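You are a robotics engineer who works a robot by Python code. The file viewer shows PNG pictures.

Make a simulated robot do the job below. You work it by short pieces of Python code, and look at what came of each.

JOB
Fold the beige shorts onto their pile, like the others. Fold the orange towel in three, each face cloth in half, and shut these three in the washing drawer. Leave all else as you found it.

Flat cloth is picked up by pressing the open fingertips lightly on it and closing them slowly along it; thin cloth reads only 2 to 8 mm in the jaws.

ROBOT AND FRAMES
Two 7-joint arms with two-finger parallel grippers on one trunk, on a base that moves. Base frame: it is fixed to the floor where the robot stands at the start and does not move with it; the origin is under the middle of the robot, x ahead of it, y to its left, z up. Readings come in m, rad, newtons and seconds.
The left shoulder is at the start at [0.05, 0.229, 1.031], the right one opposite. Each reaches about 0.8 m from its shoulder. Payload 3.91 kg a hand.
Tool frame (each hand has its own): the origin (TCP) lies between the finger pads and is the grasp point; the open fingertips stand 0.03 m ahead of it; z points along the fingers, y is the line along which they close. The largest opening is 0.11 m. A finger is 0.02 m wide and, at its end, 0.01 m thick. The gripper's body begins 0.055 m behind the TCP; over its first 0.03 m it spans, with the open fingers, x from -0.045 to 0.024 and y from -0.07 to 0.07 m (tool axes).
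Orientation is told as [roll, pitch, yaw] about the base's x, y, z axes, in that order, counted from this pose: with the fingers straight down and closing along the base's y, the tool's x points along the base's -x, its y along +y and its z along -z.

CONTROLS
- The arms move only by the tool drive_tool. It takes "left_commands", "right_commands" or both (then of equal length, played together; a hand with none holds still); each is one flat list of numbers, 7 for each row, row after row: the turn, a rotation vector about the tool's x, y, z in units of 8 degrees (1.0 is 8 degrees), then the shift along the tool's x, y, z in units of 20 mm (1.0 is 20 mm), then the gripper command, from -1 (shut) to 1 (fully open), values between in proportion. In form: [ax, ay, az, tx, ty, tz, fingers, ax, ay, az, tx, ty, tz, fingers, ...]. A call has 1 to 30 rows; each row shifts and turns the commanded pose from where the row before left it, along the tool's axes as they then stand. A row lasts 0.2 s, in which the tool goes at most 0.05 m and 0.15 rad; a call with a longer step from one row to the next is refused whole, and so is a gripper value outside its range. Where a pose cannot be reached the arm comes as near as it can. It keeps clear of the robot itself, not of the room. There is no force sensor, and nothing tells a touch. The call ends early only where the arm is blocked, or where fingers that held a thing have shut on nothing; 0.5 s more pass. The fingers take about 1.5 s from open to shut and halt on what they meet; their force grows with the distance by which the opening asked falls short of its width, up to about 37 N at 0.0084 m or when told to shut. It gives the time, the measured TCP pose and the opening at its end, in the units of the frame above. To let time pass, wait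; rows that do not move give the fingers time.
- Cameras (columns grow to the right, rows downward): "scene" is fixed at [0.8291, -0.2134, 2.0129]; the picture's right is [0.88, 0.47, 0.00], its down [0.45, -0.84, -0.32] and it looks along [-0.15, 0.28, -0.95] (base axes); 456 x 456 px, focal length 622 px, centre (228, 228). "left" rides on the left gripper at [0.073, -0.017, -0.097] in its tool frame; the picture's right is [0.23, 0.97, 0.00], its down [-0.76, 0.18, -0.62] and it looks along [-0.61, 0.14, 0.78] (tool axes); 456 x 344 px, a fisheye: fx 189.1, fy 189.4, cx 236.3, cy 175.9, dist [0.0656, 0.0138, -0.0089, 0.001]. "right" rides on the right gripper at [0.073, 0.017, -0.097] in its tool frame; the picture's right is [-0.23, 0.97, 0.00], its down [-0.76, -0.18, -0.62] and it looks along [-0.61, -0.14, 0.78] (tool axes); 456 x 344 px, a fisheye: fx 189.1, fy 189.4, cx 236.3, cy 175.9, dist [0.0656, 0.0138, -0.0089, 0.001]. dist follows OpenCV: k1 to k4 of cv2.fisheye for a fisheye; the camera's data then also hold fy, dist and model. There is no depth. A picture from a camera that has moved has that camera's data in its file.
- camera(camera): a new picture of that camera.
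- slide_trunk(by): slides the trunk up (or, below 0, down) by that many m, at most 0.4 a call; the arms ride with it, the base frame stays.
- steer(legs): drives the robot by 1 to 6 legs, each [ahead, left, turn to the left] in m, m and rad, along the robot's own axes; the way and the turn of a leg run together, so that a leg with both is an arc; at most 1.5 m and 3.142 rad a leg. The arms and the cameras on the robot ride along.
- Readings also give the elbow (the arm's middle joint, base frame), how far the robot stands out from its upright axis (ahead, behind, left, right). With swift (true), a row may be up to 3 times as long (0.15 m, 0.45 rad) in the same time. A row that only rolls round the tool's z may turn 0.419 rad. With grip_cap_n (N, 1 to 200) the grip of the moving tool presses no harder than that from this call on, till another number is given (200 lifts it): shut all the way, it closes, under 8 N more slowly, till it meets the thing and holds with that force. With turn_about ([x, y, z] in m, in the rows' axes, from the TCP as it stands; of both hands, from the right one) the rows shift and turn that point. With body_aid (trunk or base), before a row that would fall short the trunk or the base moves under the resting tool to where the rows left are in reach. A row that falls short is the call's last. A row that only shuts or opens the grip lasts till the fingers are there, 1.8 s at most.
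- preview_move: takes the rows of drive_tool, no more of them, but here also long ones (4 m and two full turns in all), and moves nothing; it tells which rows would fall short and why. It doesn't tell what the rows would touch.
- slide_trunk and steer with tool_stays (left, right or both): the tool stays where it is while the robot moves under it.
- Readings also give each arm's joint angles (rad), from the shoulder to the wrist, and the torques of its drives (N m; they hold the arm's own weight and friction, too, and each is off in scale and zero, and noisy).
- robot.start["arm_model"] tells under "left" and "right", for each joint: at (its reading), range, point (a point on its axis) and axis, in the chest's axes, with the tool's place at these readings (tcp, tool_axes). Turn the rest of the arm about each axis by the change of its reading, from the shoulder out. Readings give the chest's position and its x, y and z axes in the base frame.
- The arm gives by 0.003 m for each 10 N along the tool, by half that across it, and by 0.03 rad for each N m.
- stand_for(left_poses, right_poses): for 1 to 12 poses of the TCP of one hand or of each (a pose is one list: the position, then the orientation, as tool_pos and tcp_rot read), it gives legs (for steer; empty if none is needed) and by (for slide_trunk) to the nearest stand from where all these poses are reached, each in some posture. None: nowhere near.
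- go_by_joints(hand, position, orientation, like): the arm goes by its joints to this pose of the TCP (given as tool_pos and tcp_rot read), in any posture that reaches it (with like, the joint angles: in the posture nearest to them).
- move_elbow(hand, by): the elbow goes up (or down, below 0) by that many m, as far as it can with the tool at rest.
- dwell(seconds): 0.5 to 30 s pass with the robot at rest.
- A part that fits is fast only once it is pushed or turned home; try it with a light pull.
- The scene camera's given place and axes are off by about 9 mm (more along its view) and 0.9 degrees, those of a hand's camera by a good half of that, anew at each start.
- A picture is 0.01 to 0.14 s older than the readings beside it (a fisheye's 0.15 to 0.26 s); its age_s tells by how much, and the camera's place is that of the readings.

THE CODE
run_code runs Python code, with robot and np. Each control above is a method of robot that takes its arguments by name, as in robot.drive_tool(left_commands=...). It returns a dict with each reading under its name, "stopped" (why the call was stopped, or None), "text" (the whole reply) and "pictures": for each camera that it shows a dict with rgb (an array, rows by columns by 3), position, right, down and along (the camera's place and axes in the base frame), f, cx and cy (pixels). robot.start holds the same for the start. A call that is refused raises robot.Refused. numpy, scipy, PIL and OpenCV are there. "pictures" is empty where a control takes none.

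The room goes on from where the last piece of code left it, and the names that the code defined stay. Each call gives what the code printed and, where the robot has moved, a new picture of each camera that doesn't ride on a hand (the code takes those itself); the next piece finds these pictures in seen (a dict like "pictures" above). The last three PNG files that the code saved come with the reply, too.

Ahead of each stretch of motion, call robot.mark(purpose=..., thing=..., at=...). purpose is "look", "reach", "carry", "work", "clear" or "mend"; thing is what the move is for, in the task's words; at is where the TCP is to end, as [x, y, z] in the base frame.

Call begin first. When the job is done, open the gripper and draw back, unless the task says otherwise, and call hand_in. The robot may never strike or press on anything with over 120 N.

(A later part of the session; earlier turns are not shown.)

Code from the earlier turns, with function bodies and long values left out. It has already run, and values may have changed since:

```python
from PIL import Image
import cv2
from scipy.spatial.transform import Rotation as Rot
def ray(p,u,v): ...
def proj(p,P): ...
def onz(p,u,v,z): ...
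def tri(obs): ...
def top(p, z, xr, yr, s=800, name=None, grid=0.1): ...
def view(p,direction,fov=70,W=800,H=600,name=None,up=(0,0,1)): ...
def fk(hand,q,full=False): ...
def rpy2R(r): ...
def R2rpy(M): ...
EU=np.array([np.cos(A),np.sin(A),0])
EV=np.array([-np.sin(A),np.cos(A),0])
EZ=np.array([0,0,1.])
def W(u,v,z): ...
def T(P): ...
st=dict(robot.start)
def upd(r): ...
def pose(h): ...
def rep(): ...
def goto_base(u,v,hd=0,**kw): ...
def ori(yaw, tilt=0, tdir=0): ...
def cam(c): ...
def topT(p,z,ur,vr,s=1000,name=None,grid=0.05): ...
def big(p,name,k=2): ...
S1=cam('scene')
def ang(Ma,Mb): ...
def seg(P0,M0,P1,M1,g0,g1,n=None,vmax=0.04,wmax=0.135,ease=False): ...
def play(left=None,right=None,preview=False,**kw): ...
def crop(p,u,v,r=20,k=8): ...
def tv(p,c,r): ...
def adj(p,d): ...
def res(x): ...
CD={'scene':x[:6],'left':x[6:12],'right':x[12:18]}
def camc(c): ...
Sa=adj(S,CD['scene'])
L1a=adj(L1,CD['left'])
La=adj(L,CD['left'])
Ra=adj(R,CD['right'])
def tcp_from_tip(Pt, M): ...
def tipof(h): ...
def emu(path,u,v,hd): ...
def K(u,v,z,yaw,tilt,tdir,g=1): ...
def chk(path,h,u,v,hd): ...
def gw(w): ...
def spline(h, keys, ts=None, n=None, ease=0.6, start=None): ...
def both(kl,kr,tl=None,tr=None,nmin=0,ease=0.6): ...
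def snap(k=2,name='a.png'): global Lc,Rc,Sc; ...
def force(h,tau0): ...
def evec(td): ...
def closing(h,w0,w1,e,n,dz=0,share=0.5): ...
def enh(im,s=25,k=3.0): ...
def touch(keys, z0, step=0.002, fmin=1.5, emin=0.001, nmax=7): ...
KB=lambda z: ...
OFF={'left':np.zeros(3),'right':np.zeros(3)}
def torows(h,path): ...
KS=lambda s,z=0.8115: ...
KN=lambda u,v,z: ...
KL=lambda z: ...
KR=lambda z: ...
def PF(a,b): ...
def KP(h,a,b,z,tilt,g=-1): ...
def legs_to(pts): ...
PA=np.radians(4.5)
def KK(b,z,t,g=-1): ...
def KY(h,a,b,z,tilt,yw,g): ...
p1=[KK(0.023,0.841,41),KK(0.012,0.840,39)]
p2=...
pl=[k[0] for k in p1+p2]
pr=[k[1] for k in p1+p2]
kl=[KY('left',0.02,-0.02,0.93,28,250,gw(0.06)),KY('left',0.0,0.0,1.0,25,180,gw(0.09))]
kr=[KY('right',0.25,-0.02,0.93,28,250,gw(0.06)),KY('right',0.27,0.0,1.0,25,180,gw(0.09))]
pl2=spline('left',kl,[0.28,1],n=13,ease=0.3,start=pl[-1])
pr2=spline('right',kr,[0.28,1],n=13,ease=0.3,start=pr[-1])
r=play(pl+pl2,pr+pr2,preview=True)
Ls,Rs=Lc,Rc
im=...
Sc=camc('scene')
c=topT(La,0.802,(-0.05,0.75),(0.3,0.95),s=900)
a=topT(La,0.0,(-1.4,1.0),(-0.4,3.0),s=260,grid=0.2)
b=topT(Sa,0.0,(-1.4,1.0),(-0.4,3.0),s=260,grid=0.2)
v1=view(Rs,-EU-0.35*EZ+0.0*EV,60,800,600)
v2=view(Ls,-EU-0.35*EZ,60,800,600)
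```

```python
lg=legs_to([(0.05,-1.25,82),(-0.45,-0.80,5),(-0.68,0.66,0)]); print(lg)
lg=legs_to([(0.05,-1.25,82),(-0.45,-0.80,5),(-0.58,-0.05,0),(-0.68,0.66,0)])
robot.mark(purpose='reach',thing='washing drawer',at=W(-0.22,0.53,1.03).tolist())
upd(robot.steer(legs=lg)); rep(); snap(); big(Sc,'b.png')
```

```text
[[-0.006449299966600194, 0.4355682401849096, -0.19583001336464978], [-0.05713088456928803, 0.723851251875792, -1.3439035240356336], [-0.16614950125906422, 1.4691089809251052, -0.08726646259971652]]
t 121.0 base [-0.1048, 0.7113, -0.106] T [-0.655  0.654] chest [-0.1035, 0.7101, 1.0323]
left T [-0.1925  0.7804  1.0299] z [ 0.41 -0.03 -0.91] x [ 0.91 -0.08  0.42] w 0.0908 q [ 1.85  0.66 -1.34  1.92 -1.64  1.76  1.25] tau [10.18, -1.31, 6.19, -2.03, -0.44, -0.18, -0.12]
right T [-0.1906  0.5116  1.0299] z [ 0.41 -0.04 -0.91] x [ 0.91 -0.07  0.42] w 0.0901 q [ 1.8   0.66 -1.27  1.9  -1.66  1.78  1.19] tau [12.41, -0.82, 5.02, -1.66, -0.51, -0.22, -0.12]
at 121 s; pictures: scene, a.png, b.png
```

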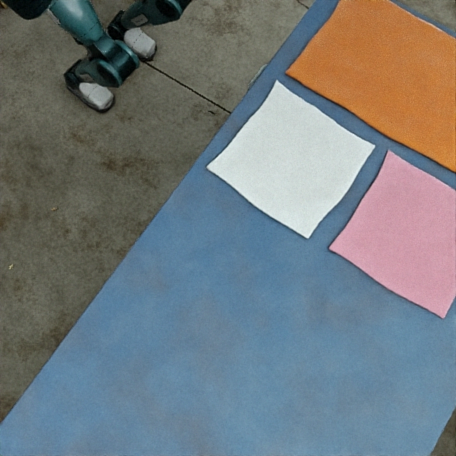

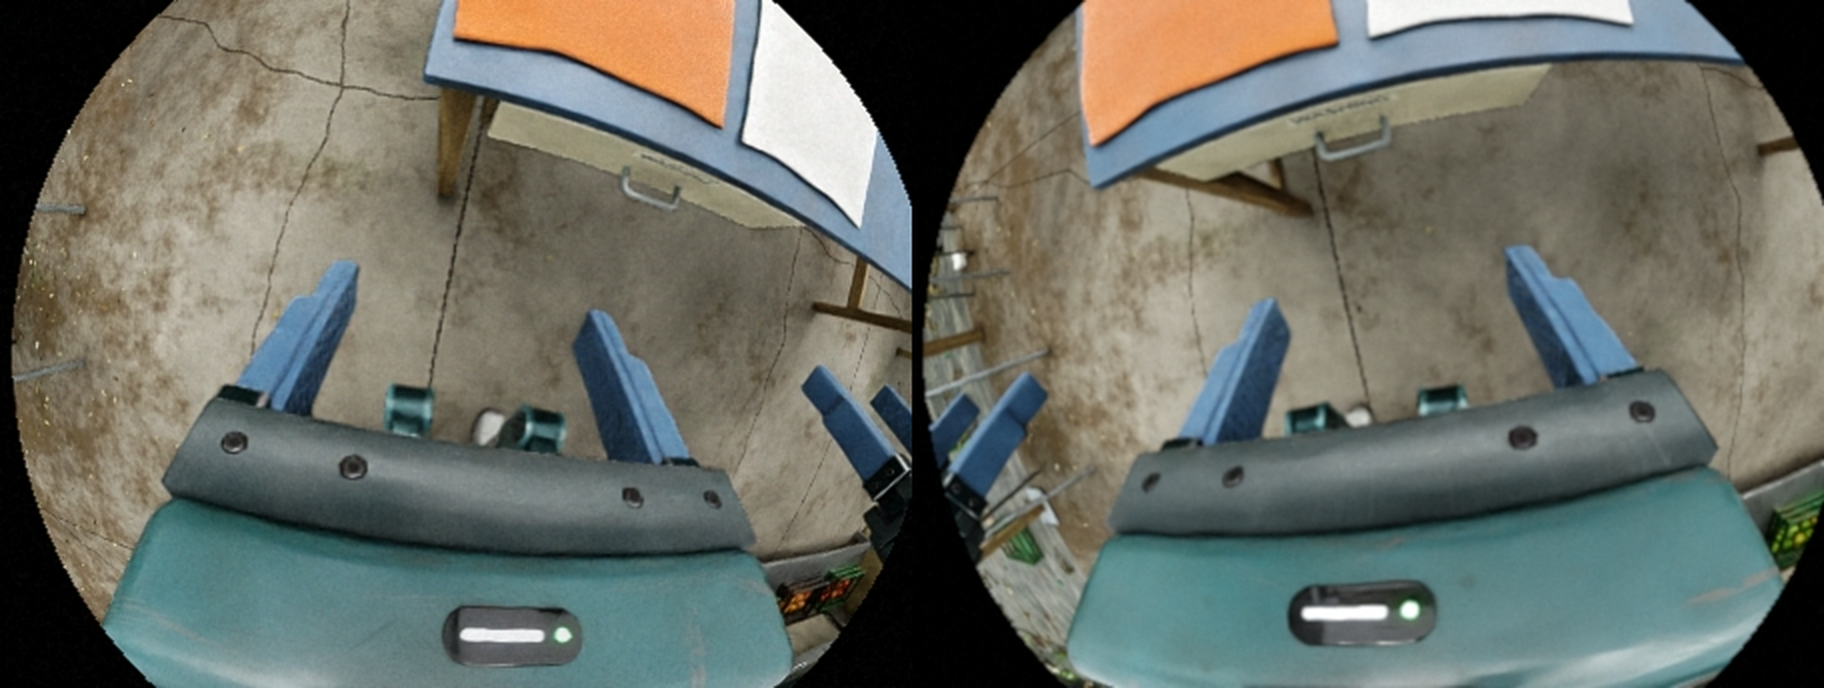

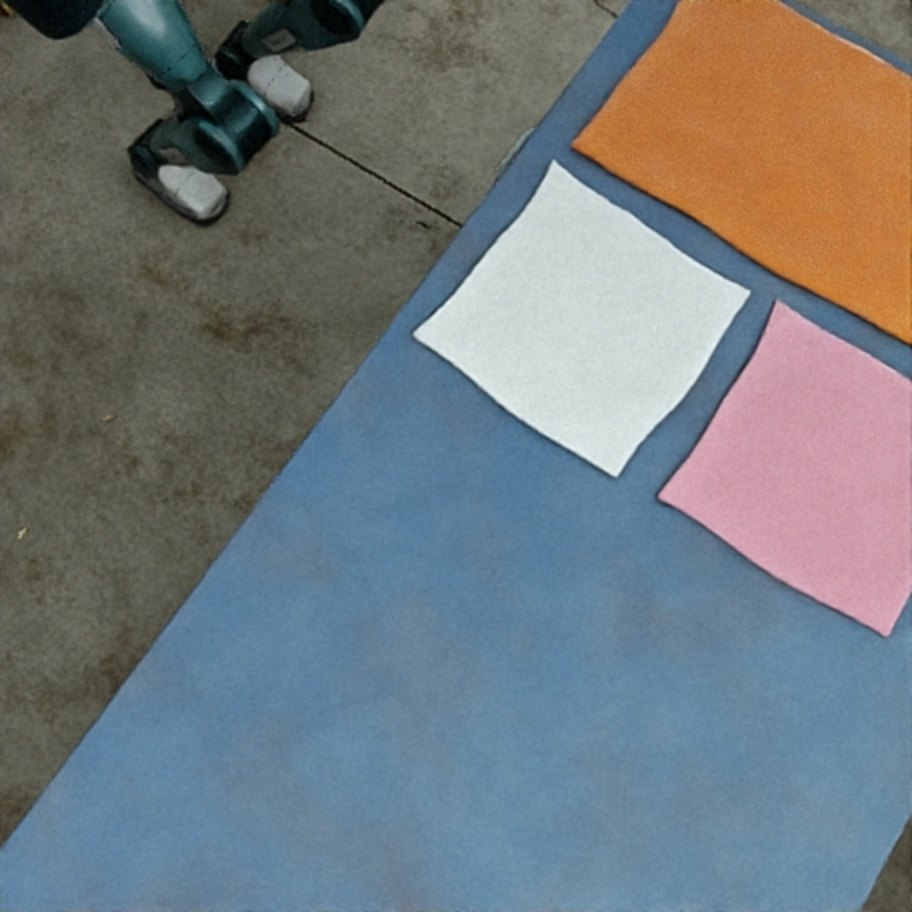

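```python
Ld,Rd=Lc,Rc
pts={'handle L bend':((312.5,95.5),(206,78)),'handle R bend':((336.5,103),(237.5,71)),'handle L root':((313.5,85),(203,67)),'handle R root':((338.5,94.5),(236.5,60)),
'front bl':((243.5,68.5),(143,91)),'front br':((383,114),(306,52)),'table corner':((212,37),(88,87)),'towel nl':((227,18.5),(90,71.5)),'towel nr':((362,62),(212,20)),'white nl':((371,71),(228.5,17)),'white nr':((430,112),(360,11))}
rows=[]
for nm,(a,b) in pts.items():
    X,e=tri([(Lc,*a),(Rc,*b)]); print(nm,T(X).round(3),e); rows.append(np.vstack([crop(Lc,*a,10,8),crop(Rc,*b,10,8)]))
Image.fromarray(np.hstack(rows)).save('a.png')
v=view(Rc,W(0.02,0.52,0.7)-Rc['position'],70,1200,600,'b.png')
print(T(onz(Sa,251,80,0.69)),T(onz(Sa,265,65,0.69)))
```

```text
handle L bend [-0.027  0.584  0.684] [0.0021, 0.0021]
handle R bend [-0.026  0.506  0.681] [0.0006, 0.0006]
handle L root [0.002 0.585 0.682] [0.0026, 0.0026]
handle R root [0.002 0.503 0.677] [0.0007, 0.0007]
front bl [0.    0.772 0.659] [0.0034, 0.0034]
front br [-0.007  0.335  0.69 ] [0.0047, 0.0047]
table corner [0.017 0.851 0.782] [0.0097, 0.0097]
towel nl [0.053 0.831 0.79 ] [0.0041, 0.0041]
towel nr [0.055 0.529 0.794] [0.0006, 0.0006]
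white nl [0.049 0.497 0.793] [0.0025, 0.0025]
white nr [0.042 0.224 0.782] [0.0013, 0.0013]
[-0.02966197  0.53409301  0.69      ] [-0.02397316  0.58879725  0.69      ]
at 121 s; pictures: a.png, b.png
```

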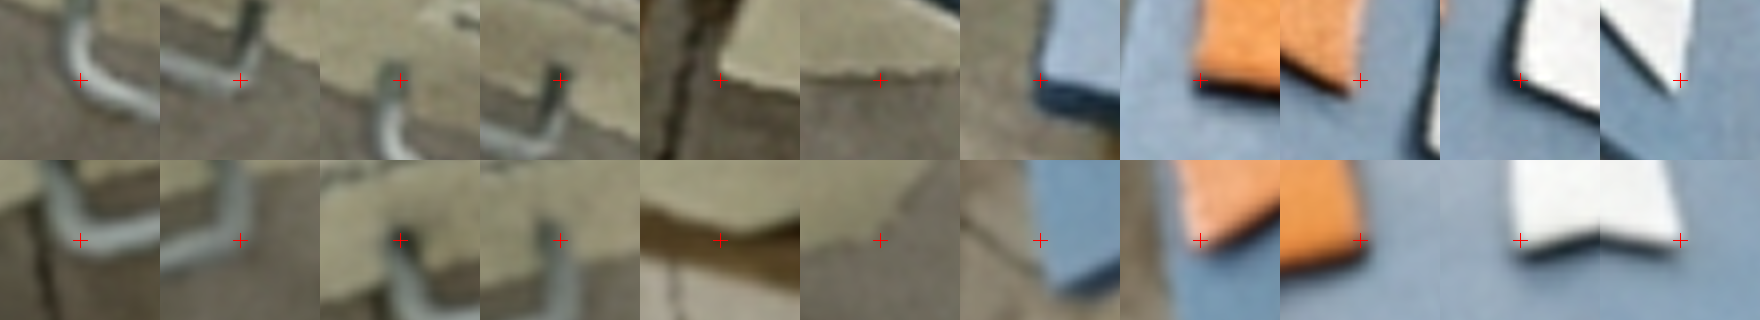

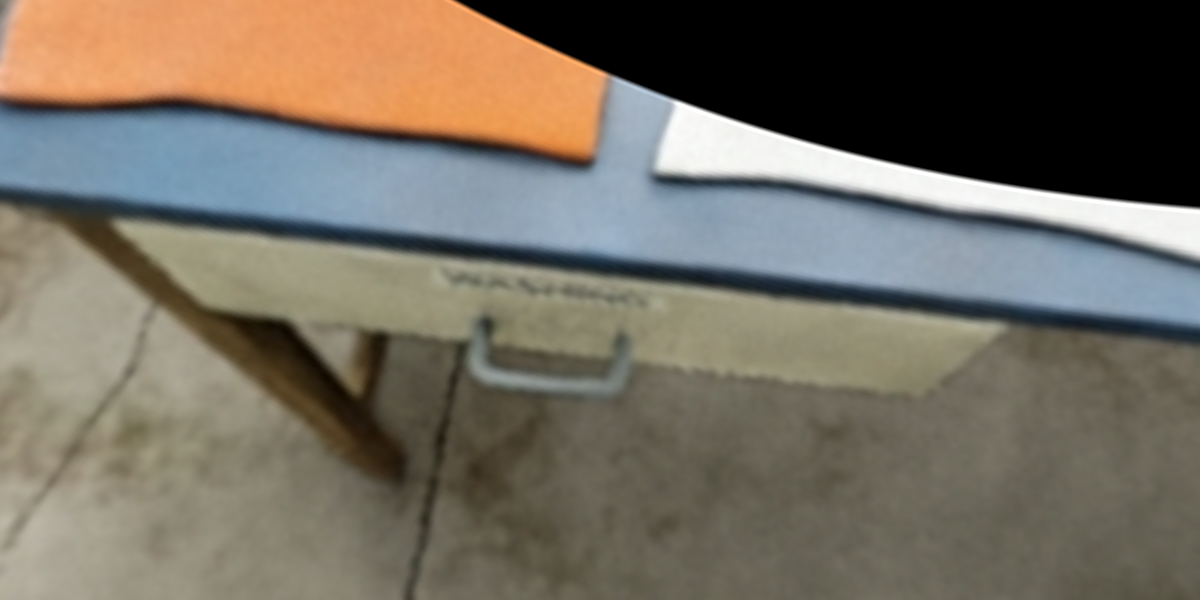

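```python
def KH(u,z=0.695,tilt=78,g=gw(0.045),v=0.545,back=0.012):
    M=ori(-90,tilt,0); return (W(u,v,z)-back*M[:,2],M,g)
ks=[(W(-0.25,0.52,0.86),ori(-130,52,0),0),KH(-0.12,0.70),KH(-0.03),KH(-0.13,tilt=76),KH(-0.23,tilt=70),KH(-0.33,tilt=62),KH(-0.365,0.72,tilt=60),KH(-0.36,0.85,tilt=35)]
r=play(right=emu(ks,-0.75,0.68,0),preview=True)
```

```text
right hand would fall short: row 2, 3, 4, 5, 6, 7 (row 2: joint 3, 5 at its end (1 is at the shoulder); short by 0.111 m and 0.471 rad; another posture of the arm reaches the last pose; with body_aid the robot looks for a place from which the rows are in reach)
at 121 s; pictures: scene
```

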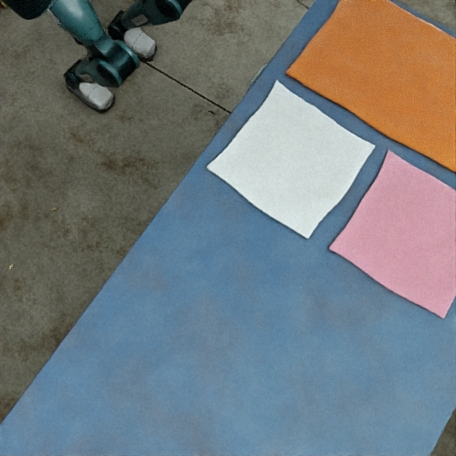

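```python
for bu,bv in [(-0.655,0.654),(-0.72,0.68),(-0.75,0.68)]:
  for tl in (60,52):
    ks=[(W(-0.23,0.52,0.88),ori(-130,42,0),0),KH(-0.085,0.74,tl),KH(-0.03,tilt=tl),KH(-0.13,tilt=tl),KH(-0.23,tilt=tl-3),KH(-0.28,tilt=tl-5),KH(-0.33,tilt=tl-8),KH(-0.36,0.73,tilt=tl-8),KH(-0.34,0.88,tilt=30)]
    print(bu,tl); r=play(right=emu(ks,bu,bv,0),preview=True)
```

```text
-0.655 60
right hand would fall short: row 4, 5, 6, 7, 8, 9 (row 4: joint 3, 5 at its end (1 is at the shoulder); short by 0.076 m and 0.017 rad; the last pose is in reach with the trunk moved by -0.1 m; with body_aid the robot looks for a place from which the rows are in reach)
-0.655 52
right hand would fall short: row 8, 9 (row 8: the arm would meet the robot's body; short by 0.017 m and 0.0 rad; the last pose is in reach with the trunk moved by -0.1 m; with body_aid the robot looks for a place from which the rows are in reach)
-0.72 60
right hand would fall short: row 4, 5, 6, 7, 8, 9 (row 4: joint 3, 5 at its end (1 is at the shoulder); short by 0.073 m and 0.017 rad; another posture of the arm reaches the last pose; with body_aid the robot looks for a place from which the rows are in reach)
-0.72 52
every row is in reach
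-0.75 60
right hand would fall short: row 4, 5, 6, 7, 8 (row 4: joint 3, 5 at its end (1 is at the shoulder); short by 0.049 m and 0.017 rad; another posture of the arm reaches the last pose; with body_aid the robot looks for a place from which the rows are in reach)
-0.75 52
every row is in reach
at 121 s; pictures: scene
```

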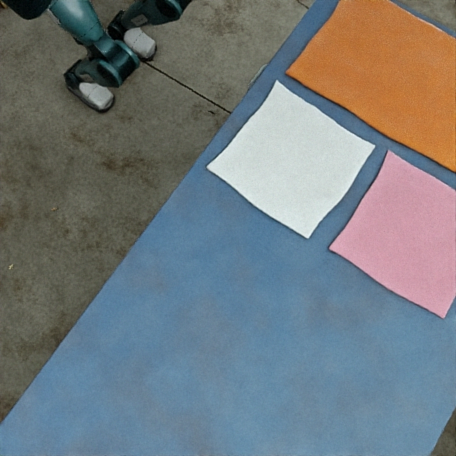

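```python
TL=53; gH=gw(0.034)
kr=[(W(-0.18,0.53,0.88),ori(-128,40,0),0.2),KH(-0.03,tilt=TL,g=gH,back=0.075)]
pr=spline('right',kr,[0.55,1],ease=0.4); print(len(pr))
r=play(right=pr,preview=True)
if 'every row' in r['text']:
    robot.mark(purpose='reach',thing='washing drawer handle',at=KH(-0.03,tilt=TL)[0].tolist())
    play(right=pr); rep(); snap(); big(Rc,'b.png',3)
```

```text
15
every row is in reach
right err [-1.   0.4 -0.3] 0.005 w 0.034
t 124.4 base [-0.1048, 0.7112, -0.106] T [-0.655  0.654] chest [-0.1037, 0.7099, 1.0322]
left T [-0.1928  0.7803  1.0298] z [ 0.41 -0.03 -0.91] x [ 0.91 -0.08  0.42] w 0.0908 q [ 1.86  0.66 -1.34  1.92 -1.63  1.76  1.25] tau [10.52, -1.36, 6.43, -2.3, -0.37, -0.13, -0.15]
right T [-0.0909  0.5454  0.7398] z [ 0.79 -0.08 -0.6 ] x [ 0.1  1.  -0. ] w 0.034 q [ 1.44  0.48 -1.99  1.74 -2.82  1.12  0.23] tau [13.71, 0.51, 4.64, -0.48, -0.9, 0.08, -0.14]
at 124 s; pictures: scene, a.png, b.png
```

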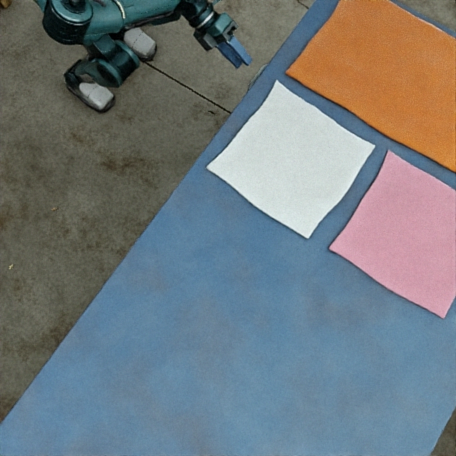

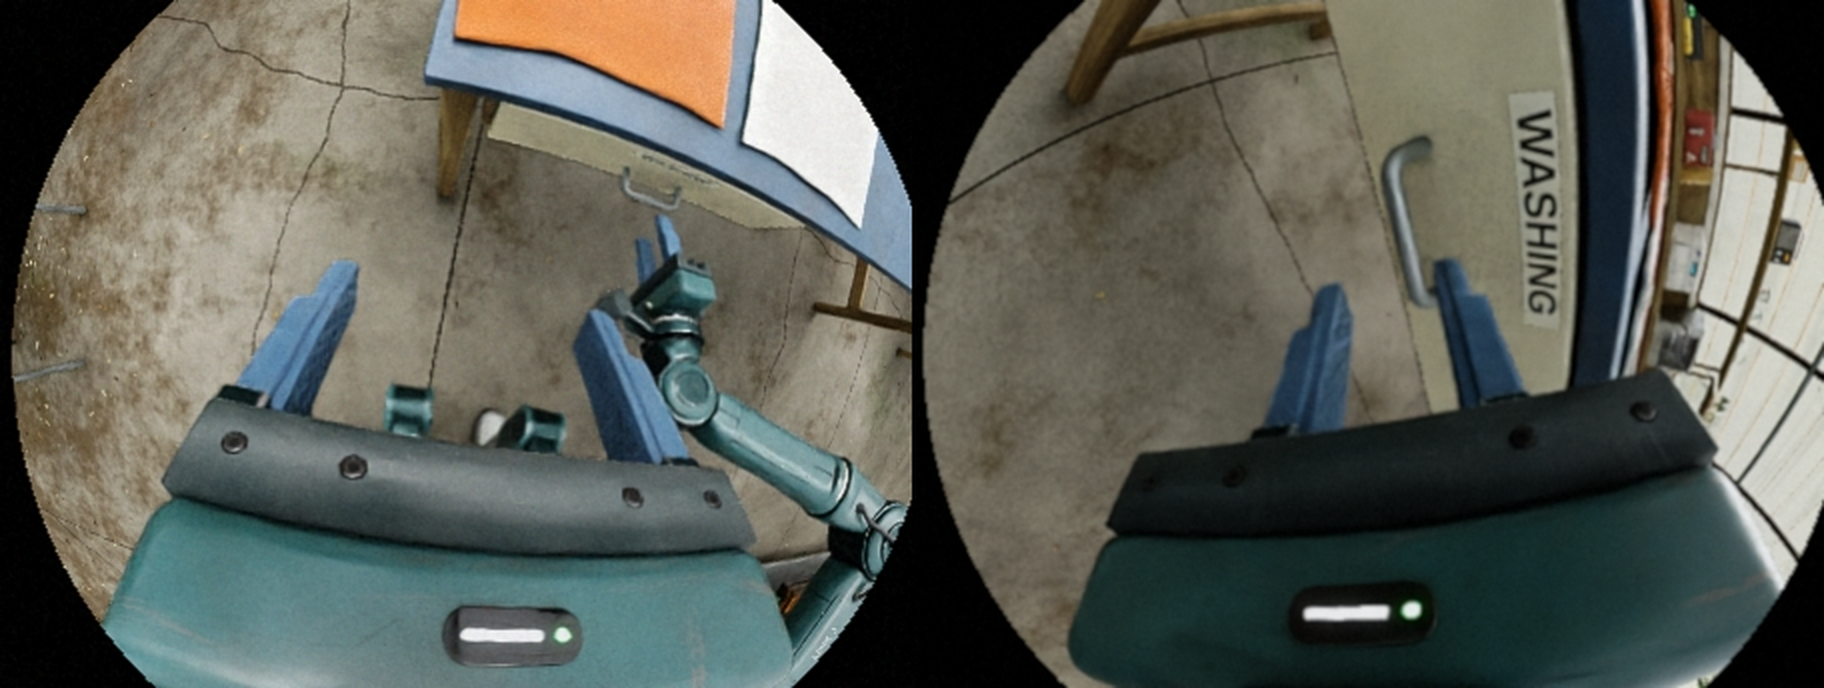

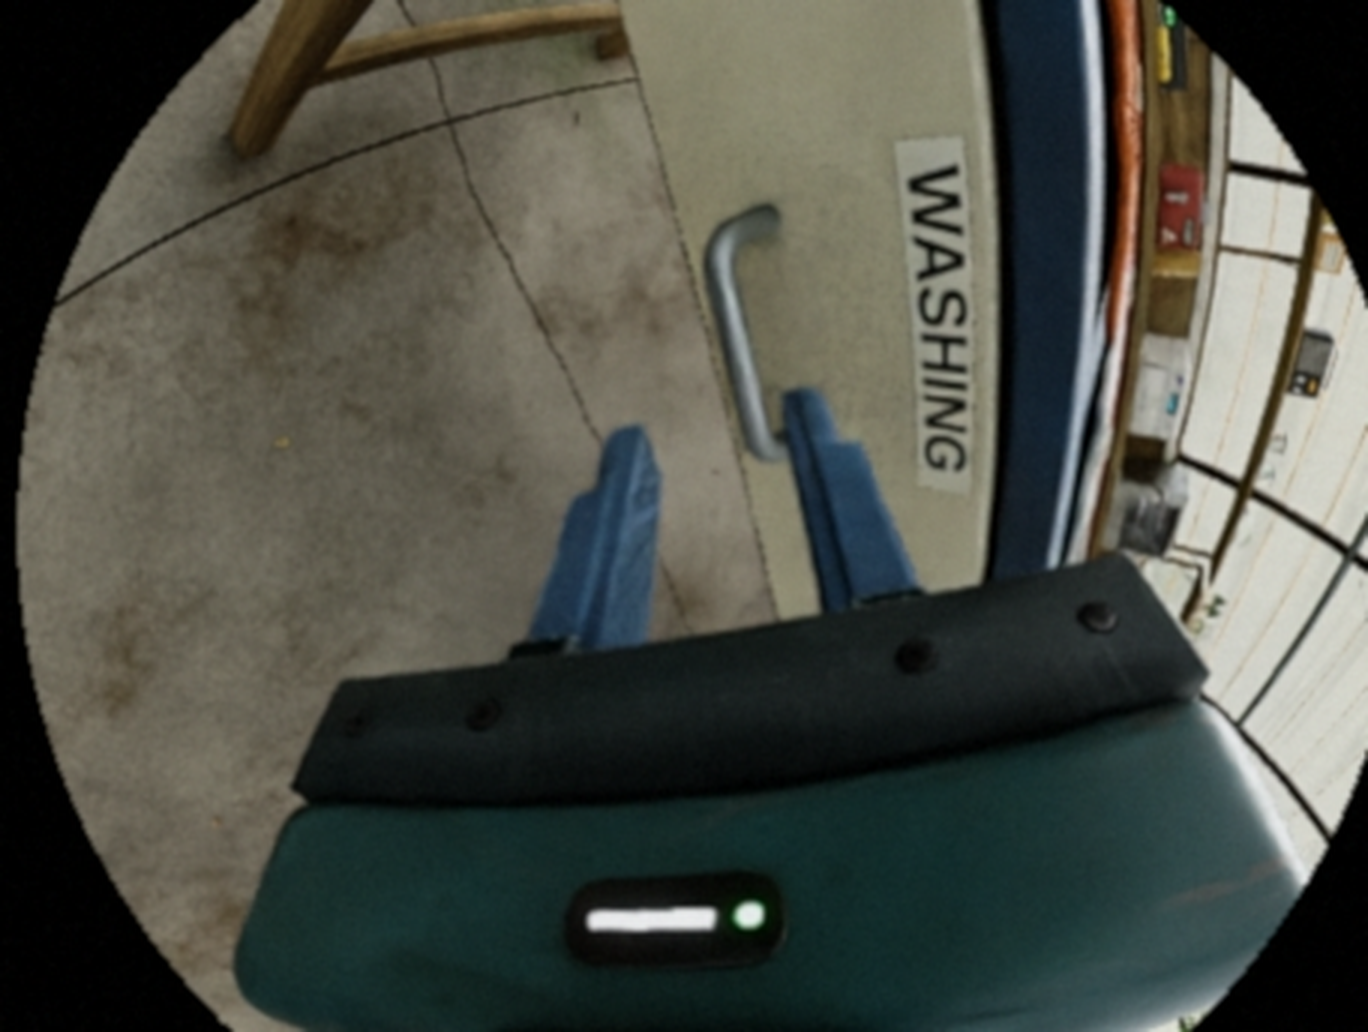

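```python
def line_v(obs):
    A_=[];b_=[]
    for p,u,v in obs:
        d=ray(p,u,v); d2=np.array([d@EU,d[2]]); n=np.array([-d2[1],d2[0]])/np.linalg.norm(d2); c=T(p['position'])[[0,2]]
        A_.append(n); b_.append(n@c)
    x=np.linalg.lstsq(np.array(A_),np.array(b_),rcond=None)[0]; return x.round(4),(np.array(A_)@x-b_).round(4)
print('bar',line_v([(Rc,243,103.3),(Rc,250.7,135),(Rd,210,77.6),(Rd,233,71.7)]))
print('bar',line_v([(Rc,243,103.3),(Rc,250.7,135),(Ld,317,99.2),(Ld,332,102.5)]))
print('root',tri([(Rc,255.5,73.5),(Rd,203,67)])[0],T(tri([(Rc,255.5,73.5),(Rd,203,67)])[0]))
print('front bottom',line_v([(Rc,213,27),(Rc,246,151),(Rd,260,60.5)]))
im=cv2.resize(Rc['rgb'],None,fx=3,fy=3,interpolation=cv2.INTER_CUBIC); P,M=pose('right'); w=st['right_grip_width']/2
for sy in (-1,1):
    for x in (-0.01,0.01):
        for y in (w,w+0.01):
            uv=proj(Rc,P+M@[x,sy*y,0.03]); cv2.circle(im,tuple(((uv+0.33)*3).astype(int)),3,(255,0,0),-1)
Image.fromarray(im[150:700,500:1100]).resize((1200,1100)).save('a.png')
```

```text
bar (array([-0.0353,  0.7123]), array([ 0.0002, -0.0002,  0.0001, -0.0001]))
bar (array([-0.0421,  0.7177]), array([ 0.0002, -0.0002,  0.0025, -0.0025]))
root [0.537  0.5804 0.7079] [-0.00353296  0.58253899  0.7079    ]
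front bottom (array([-0.0124,  0.6817]), array([ 0.0002, -0.0002, -0.    ]))
at 124 s; pictures: a.png
```

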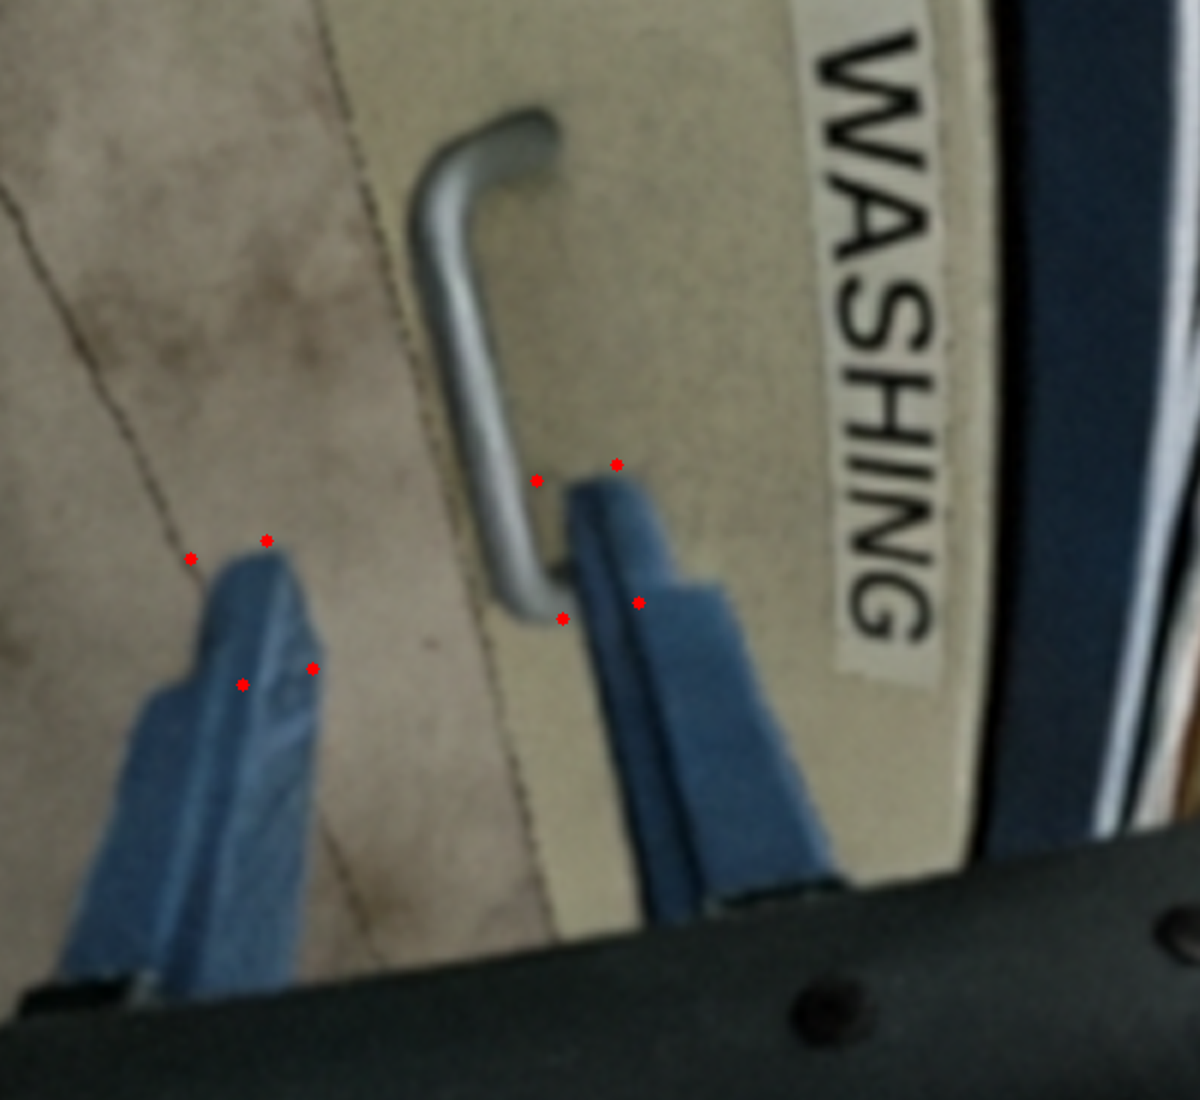

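```python
HB=(-0.032,0.707)
t0r=np.array(st['right_joint torques'])
pr=spline('right',[KH(HB[0],HB[1],TL,gw(0.032),back=0.045),KH(HB[0],HB[1],TL,gw(0.028),back=0.015)],[0.45,1],n=6,ease=0.6)
r=play(right=pr,preview=True)
play(right=pr); t0r=np.array(st['right_joint torques']); snap(name='b.png')
P,M=pose('right'); uv=proj(Rc,P+M@[0,0,0.015]); print(uv)
```

```text
every row is in reach
right err [ 0.2 -0.3  0.5] 0.007 w 0.0279
[236.82625162 157.03722486]
at 126 s; pictures: scene, b.png
```

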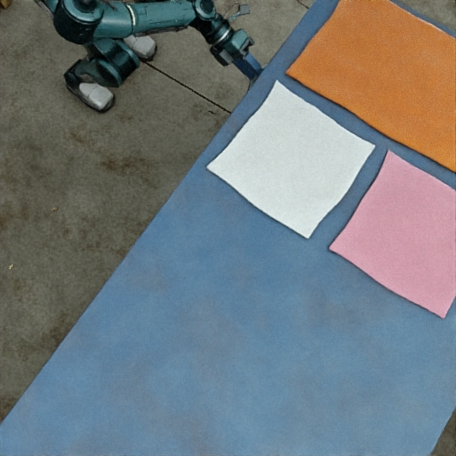

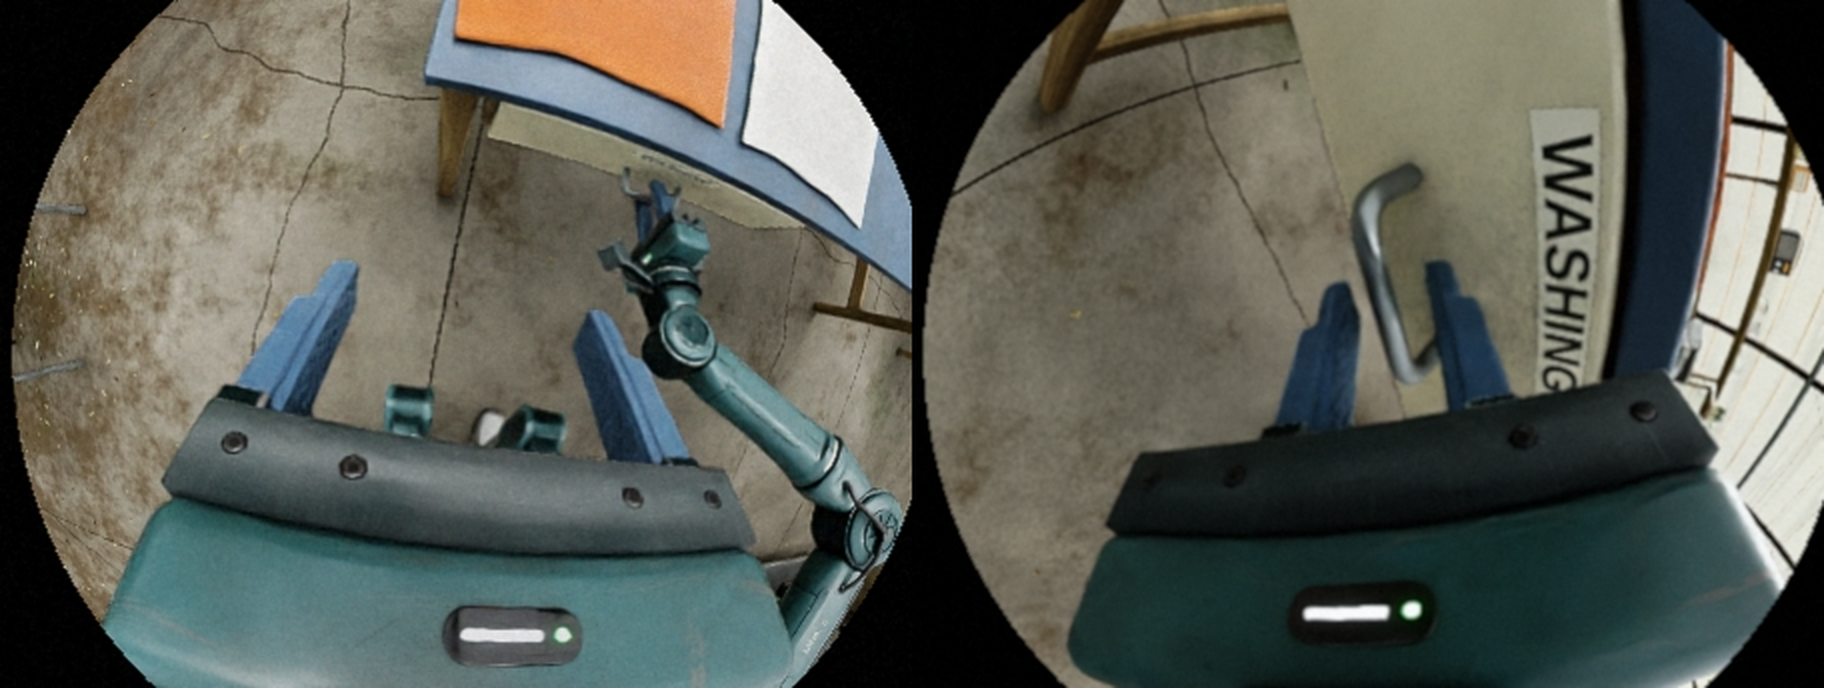

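```python
P,M=pose('right'); Pg=P+M@[0,-0.0015,0.004]
play(right=[(P+M@[0,-0.001,0.002],M,gw(0.018)),(Pg,M,gw(0.008)),(Pg,M,-1),(Pg,M,-1)])
print(force('right',t0r)); Pg,Mg=pose('right'); Bar=Pg+0.013*Mg[:,2]; print(T(Bar))
def KD(d,tilt):
    M=Rot.from_rotvec(-EV*np.radians(tilt-TL)).as_matrix()@Mg; return (Bar-EU*d-0.013*M[:,2],M,-1)
print(KD(0.3,45)[1][:,2])
robot.mark(purpose='work',thing='washing drawer: pull open',at=KD(0.28,45)[0].tolist())
if st['right_grip_width']>0.004:
    path=[KD(d,TL-d*20) for d in (0.004,0.012,0.024,0.04,0.06,0.08,0.10,0.12,0.14,0.16,0.175,0.185)]
    r=play(right=path,preview=True)
    play(right=path); print(force('right',t0r)); rep(); snap()
```

```text
right err [-1.4 -0.6  0.5] 0.0 w 0.0097
(array([-4.7, -2.4,  2.5]), -0.6)
[-0.03233485  0.54403802  0.70562817]
[ 0.7080595  -0.06026401 -0.70357657]
every row is in reach
right err [ 9.3 -0.3 -0.4] 0.015 w 0.0097
(array([16.1,  0.7, -1.3]), 11.8)
t 130.2 base [-0.1048, 0.7112, -0.106] T [-0.655  0.654] chest [-0.1028, 0.71, 1.0313]
left T [-0.1921  0.7805  1.0295] z [ 0.41 -0.03 -0.91] x [ 0.91 -0.08  0.42] w 0.0908 q [ 1.86  0.66 -1.34  1.91 -1.63  1.76  1.25] tau [10.6, -1.71, 6.26, -2.1, -0.41, -0.18, -0.1]
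right T [-0.2179  0.5445  0.7137] z [ 0.77 -0.07 -0.64] x [0.09 1.   0.  ] w 0.0097 q [ 1.6   0.38 -2.36  2.12 -2.88  1.35  0.69] tau [8.13, -2.46, 2.0, 5.84, 0.93, -0.5, -0.12]
at 130 s; pictures: scene, a.png
```

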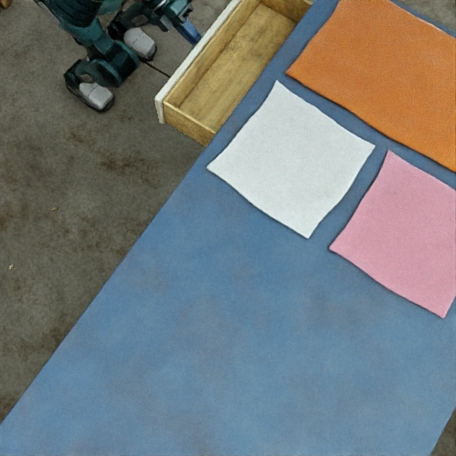

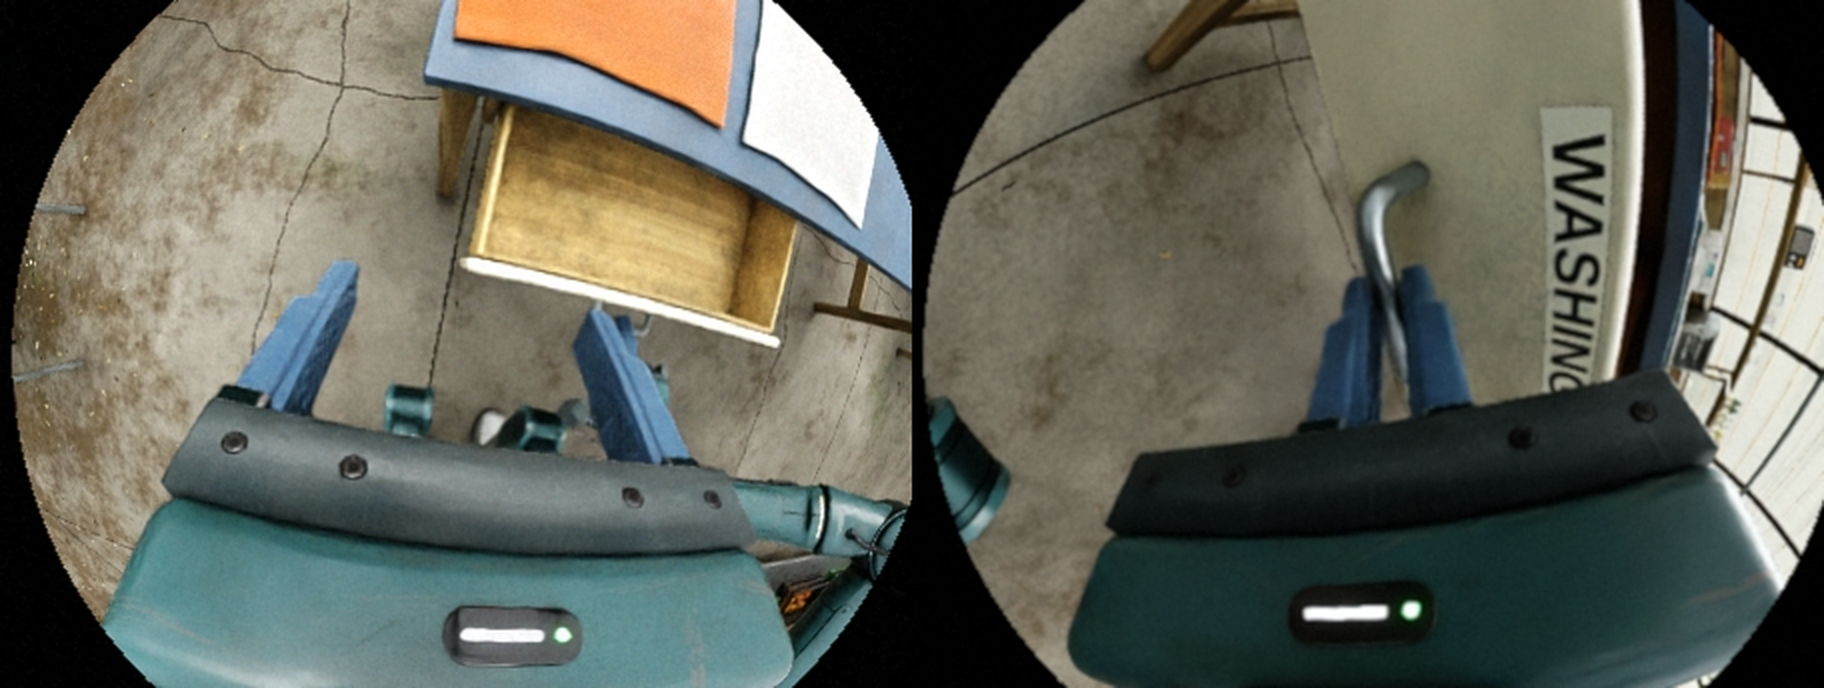

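```python
Image.fromarray(Sc['rgb'][0:160,140:320]).resize((1080,960),Image.LANCZOS).save('a.png')
Image.fromarray(Lc['rgb'][40:190,220:410]).resize((1140,900),Image.LANCZOS).save('b.png')
Sd,Ld2=Sc,Lc
```

```text
at 130 s; pictures: a.png, b.png
```

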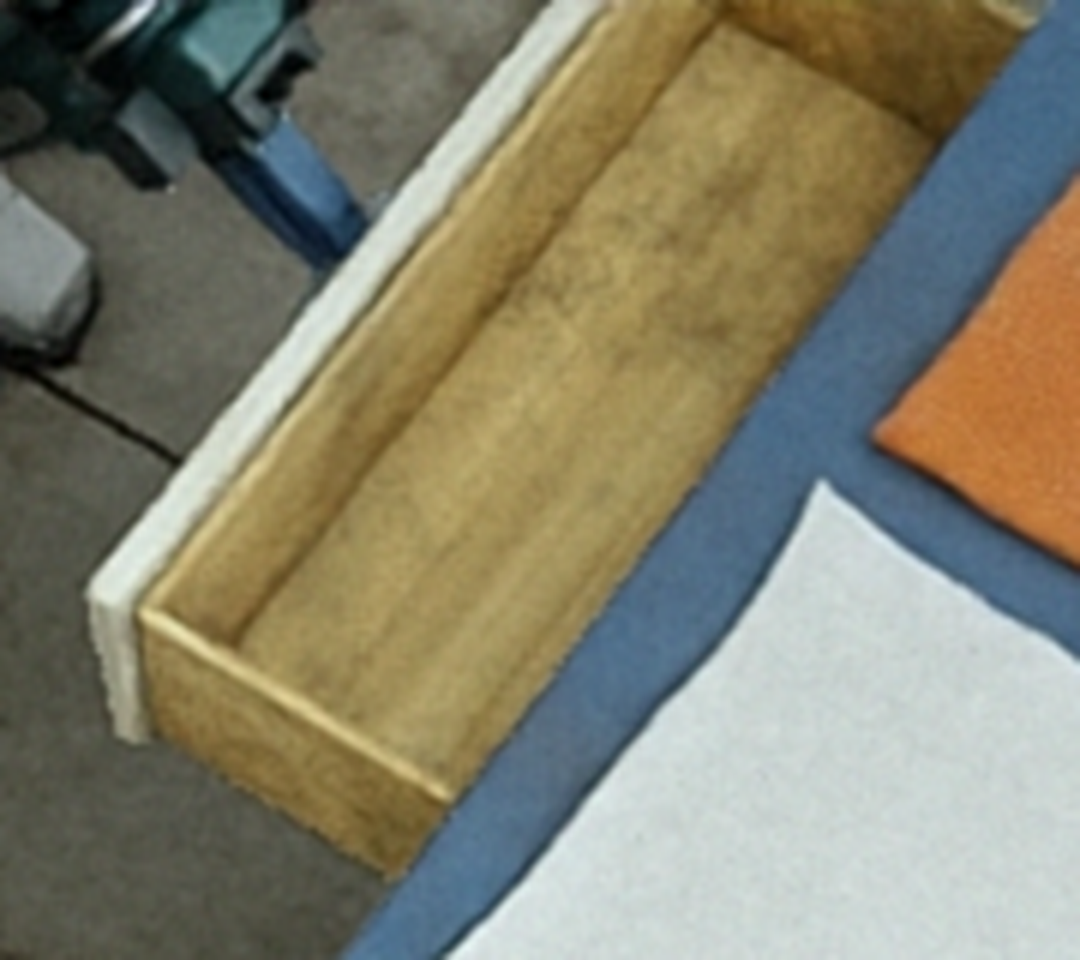

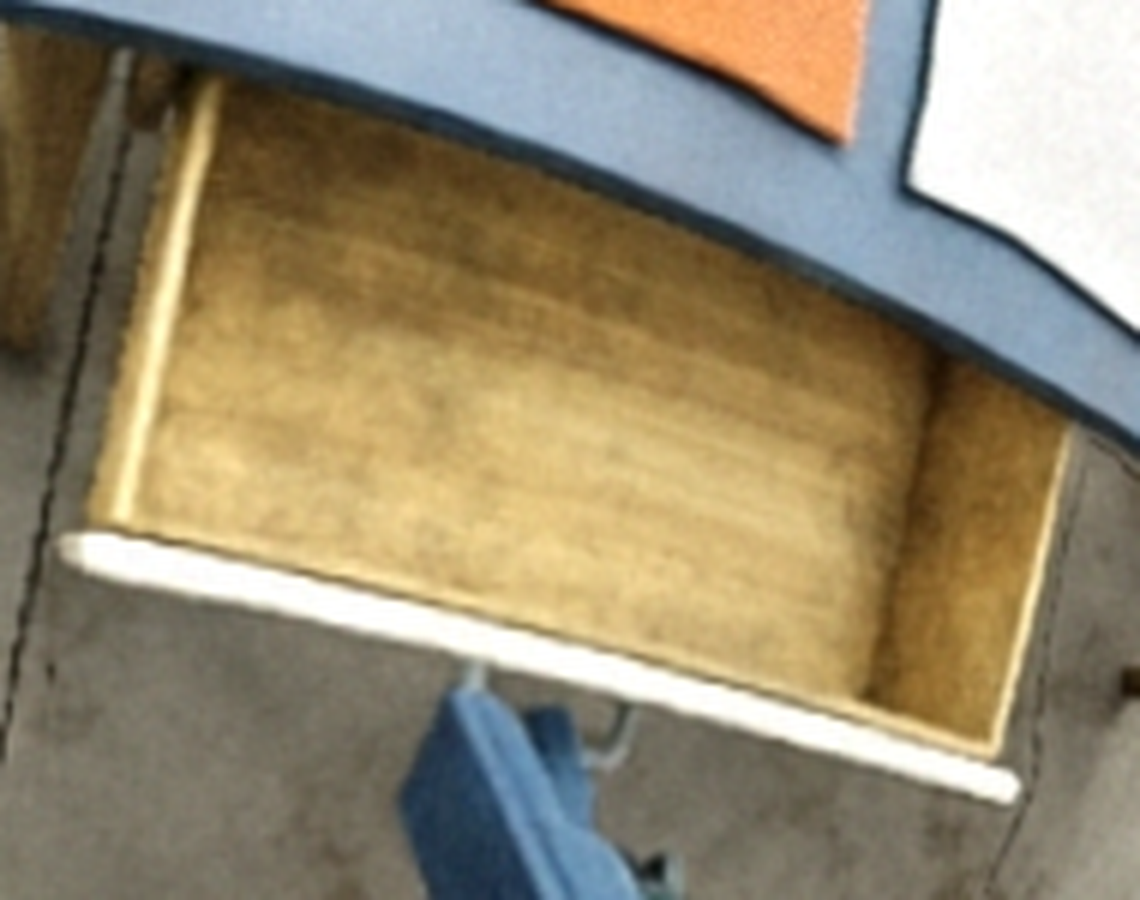

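```python
sp=lambda x,y:(140+x/6-0.42,y/6-0.42); lp=lambda x,y:(220+x/6-0.42,40+y/6-0.42)
def onu(p,uv,u):
    d=ray(p,*uv); c=T(p['position']); dt=np.array([d@EU,d@EV,d[2]]); return (c+dt*(u-c[0])/dt[0]).round(3)
def onv(p,uv,v):
    d=ray(p,*uv); c=T(p['position']); dt=np.array([d@EU,d@EV,d[2]]); return (c+dt*(v-c[1])/dt[1]).round(3)
X,e=tri([(Sd,*sp(148,610)),(Ld2,*lp(992,750))]); print('box top right front',T(X).round(3),e); zt=X[2]; vr=T(X)[1]; uf=T(X)[0]
X,e=tri([(Sd,*sp(90,592)),(Ld2,*lp(1013,801))]); print('front top right',T(X).round(3),e)
print('box top left',T(onz(Ld2,*lp(122,520),zt)).round(3),T(onz(Sd,*sp(1015,12),zt)).round(3)); vl=T(onz(Ld2,*lp(122,520),zt))[1]
print('floor right',onv(Ld2,lp(872,690),vr+0.004),onv(Ld2,lp(935,365),vr+0.004))
print('floor left',onv(Sd,sp(725,25),vl-0.004),onv(Sd,sp(930,140),vl-0.004),onu(Sd,sp(725,25),uf+0.004),onu(Sd,sp(240,640),uf+0.004))
print('box bottom right',onv(Sd,sp(155,728),vr-0.004),onv(Sd,sp(392,880),vr-0.004))
OFF['right']=-EU*0.009
path=[KD(d,TL-3.7-(d-0.185)*70) for d in (0.20,0.22,0.24,0.26,0.28,0.30)]
r=play(right=path,preview=True)
```

```text
box top right front [-0.149  0.342  0.752] [0.0025, 0.0025]
front top right [-0.168  0.331  0.764] [0.0034, 0.0034]
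box top left [-0.155  0.759  0.752] [-0.013  0.763  0.752]
floor right [-0.138  0.346  0.665] [0.041 0.346 0.656]
floor left [-0.142  0.755  0.66 ] [-0.037  0.755  0.66 ] [-0.145  0.761  0.651] [-0.145  0.391  0.657]
box bottom right [-0.15   0.338  0.66 ] [-0.034  0.338  0.653]
every row is in reach
at 130 s; pictures: scene
```

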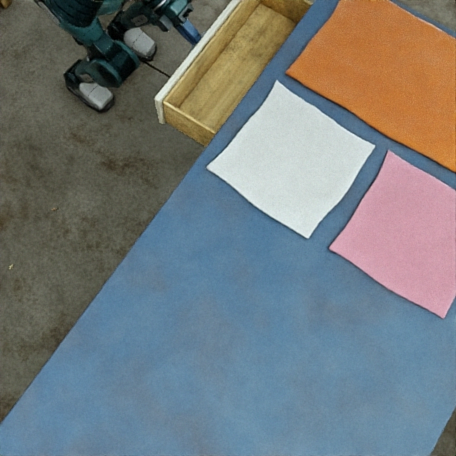

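```python
def ony(p,uv,base,y):
    Rz=Rot.from_euler('z',base[2]).as_matrix(); c=Rz.T@(p['position']-[base[0],base[1],0]); d=Rz.T@ray(p,*uv); return (c+d*(y-c[1])/d[1]).round(3)
S1a=adj(S1,CD['scene'])
print('S knee',ony(Sa,(80,190),(0,0,0),0.148),'thigh',ony(Sa,(15,148),(0,0,0),0.148))
print('S1 thigh top',ony(S1a,(66,240),(0.2827,-0.1487,-0.089),0.148),ony(S1a,(100,268),(0.2827,-0.1487,-0.089),0.148))
for z in (0.65,0.71,0.77,0.85): print(z,'front bound',(T(onz(S1a,49,294,z))[0]+0.189).round(3))
print('knee seen by right cam',T(onz(Rc,45,250,0.5)).round(3))
```

```text
S knee [0.197 0.148 0.444] thigh [0.015 0.148 0.525]
S1 thigh top [-0.032  0.148  0.505] [0.052 0.148 0.399]
0.65 front bound 0.07
0.71 front bound 0.091
0.77 front bound 0.112
0.85 front bound 0.14
knee seen by right cam [-0.417  0.487  0.5  ]
at 130 s; pictures: none, as the robot has not moved
```

```python
td_=lambda d:TL-3.7-(d-0.185)*80
def lag():
    P,M=pose('right'); return T(Bar)[0]-T(P+0.013*M[:,2])[0]
robot.mark(purpose='work',thing='washing drawer: pull open',at=KD(0.27,43)[0].tolist())
last=KD(0.185,TL-3.7); OFF['right']=last[0]-pose('right')[0]
path=[KD(d,td_(d)) for d in (0.197,0.212,0.227,0.24)]
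play(right=path); print(lag(),force('right',t0r))
if 0.24-lag()<0.014:
    OFF['right']=path[-1][0]-pose('right')[0]
    path=[KD(d,td_(d)) for d in (0.252,0.266,0.279)]
    play(right=path); print(lag(),force('right',t0r))
OFF['right']=path[-1][0]-pose('right')[0]
rep(); snap()
```

```text
right err [ 9.9 -0.3  0.3] 0.003 w 0.0097
0.23011606813707464 (array([19.2, -1.1, -2.1]), 15.4)
right err [10.  -0.6  0.6] 0.006 w 0.0097
0.2689461905077347 (array([20.5, -1.9, -5.4]), 14.4)
t 132.5 base [-0.1048, 0.7112, -0.106] T [-0.655  0.654] chest [-0.1028, 0.7095, 1.0333]
left T [-0.1921  0.7803  1.0296] z [ 0.41 -0.03 -0.91] x [ 0.91 -0.08  0.41] w 0.0908 q [ 1.86  0.66 -1.34  1.92 -1.64  1.76  1.25] tau [10.23, -1.38, 6.26, -1.81, -0.46, -0.17, -0.09]
right T [-0.31    0.5443  0.7159] z [ 0.67 -0.06 -0.74] x [0.09 1.   0.  ] w 0.0097 q [ 1.55  0.37 -2.34  2.35 -2.79  1.52  0.74] tau [6.06, -2.36, 2.26, 8.28, 0.79, -1.29, 0.12]
at 132 s; pictures: scene, a.png
```

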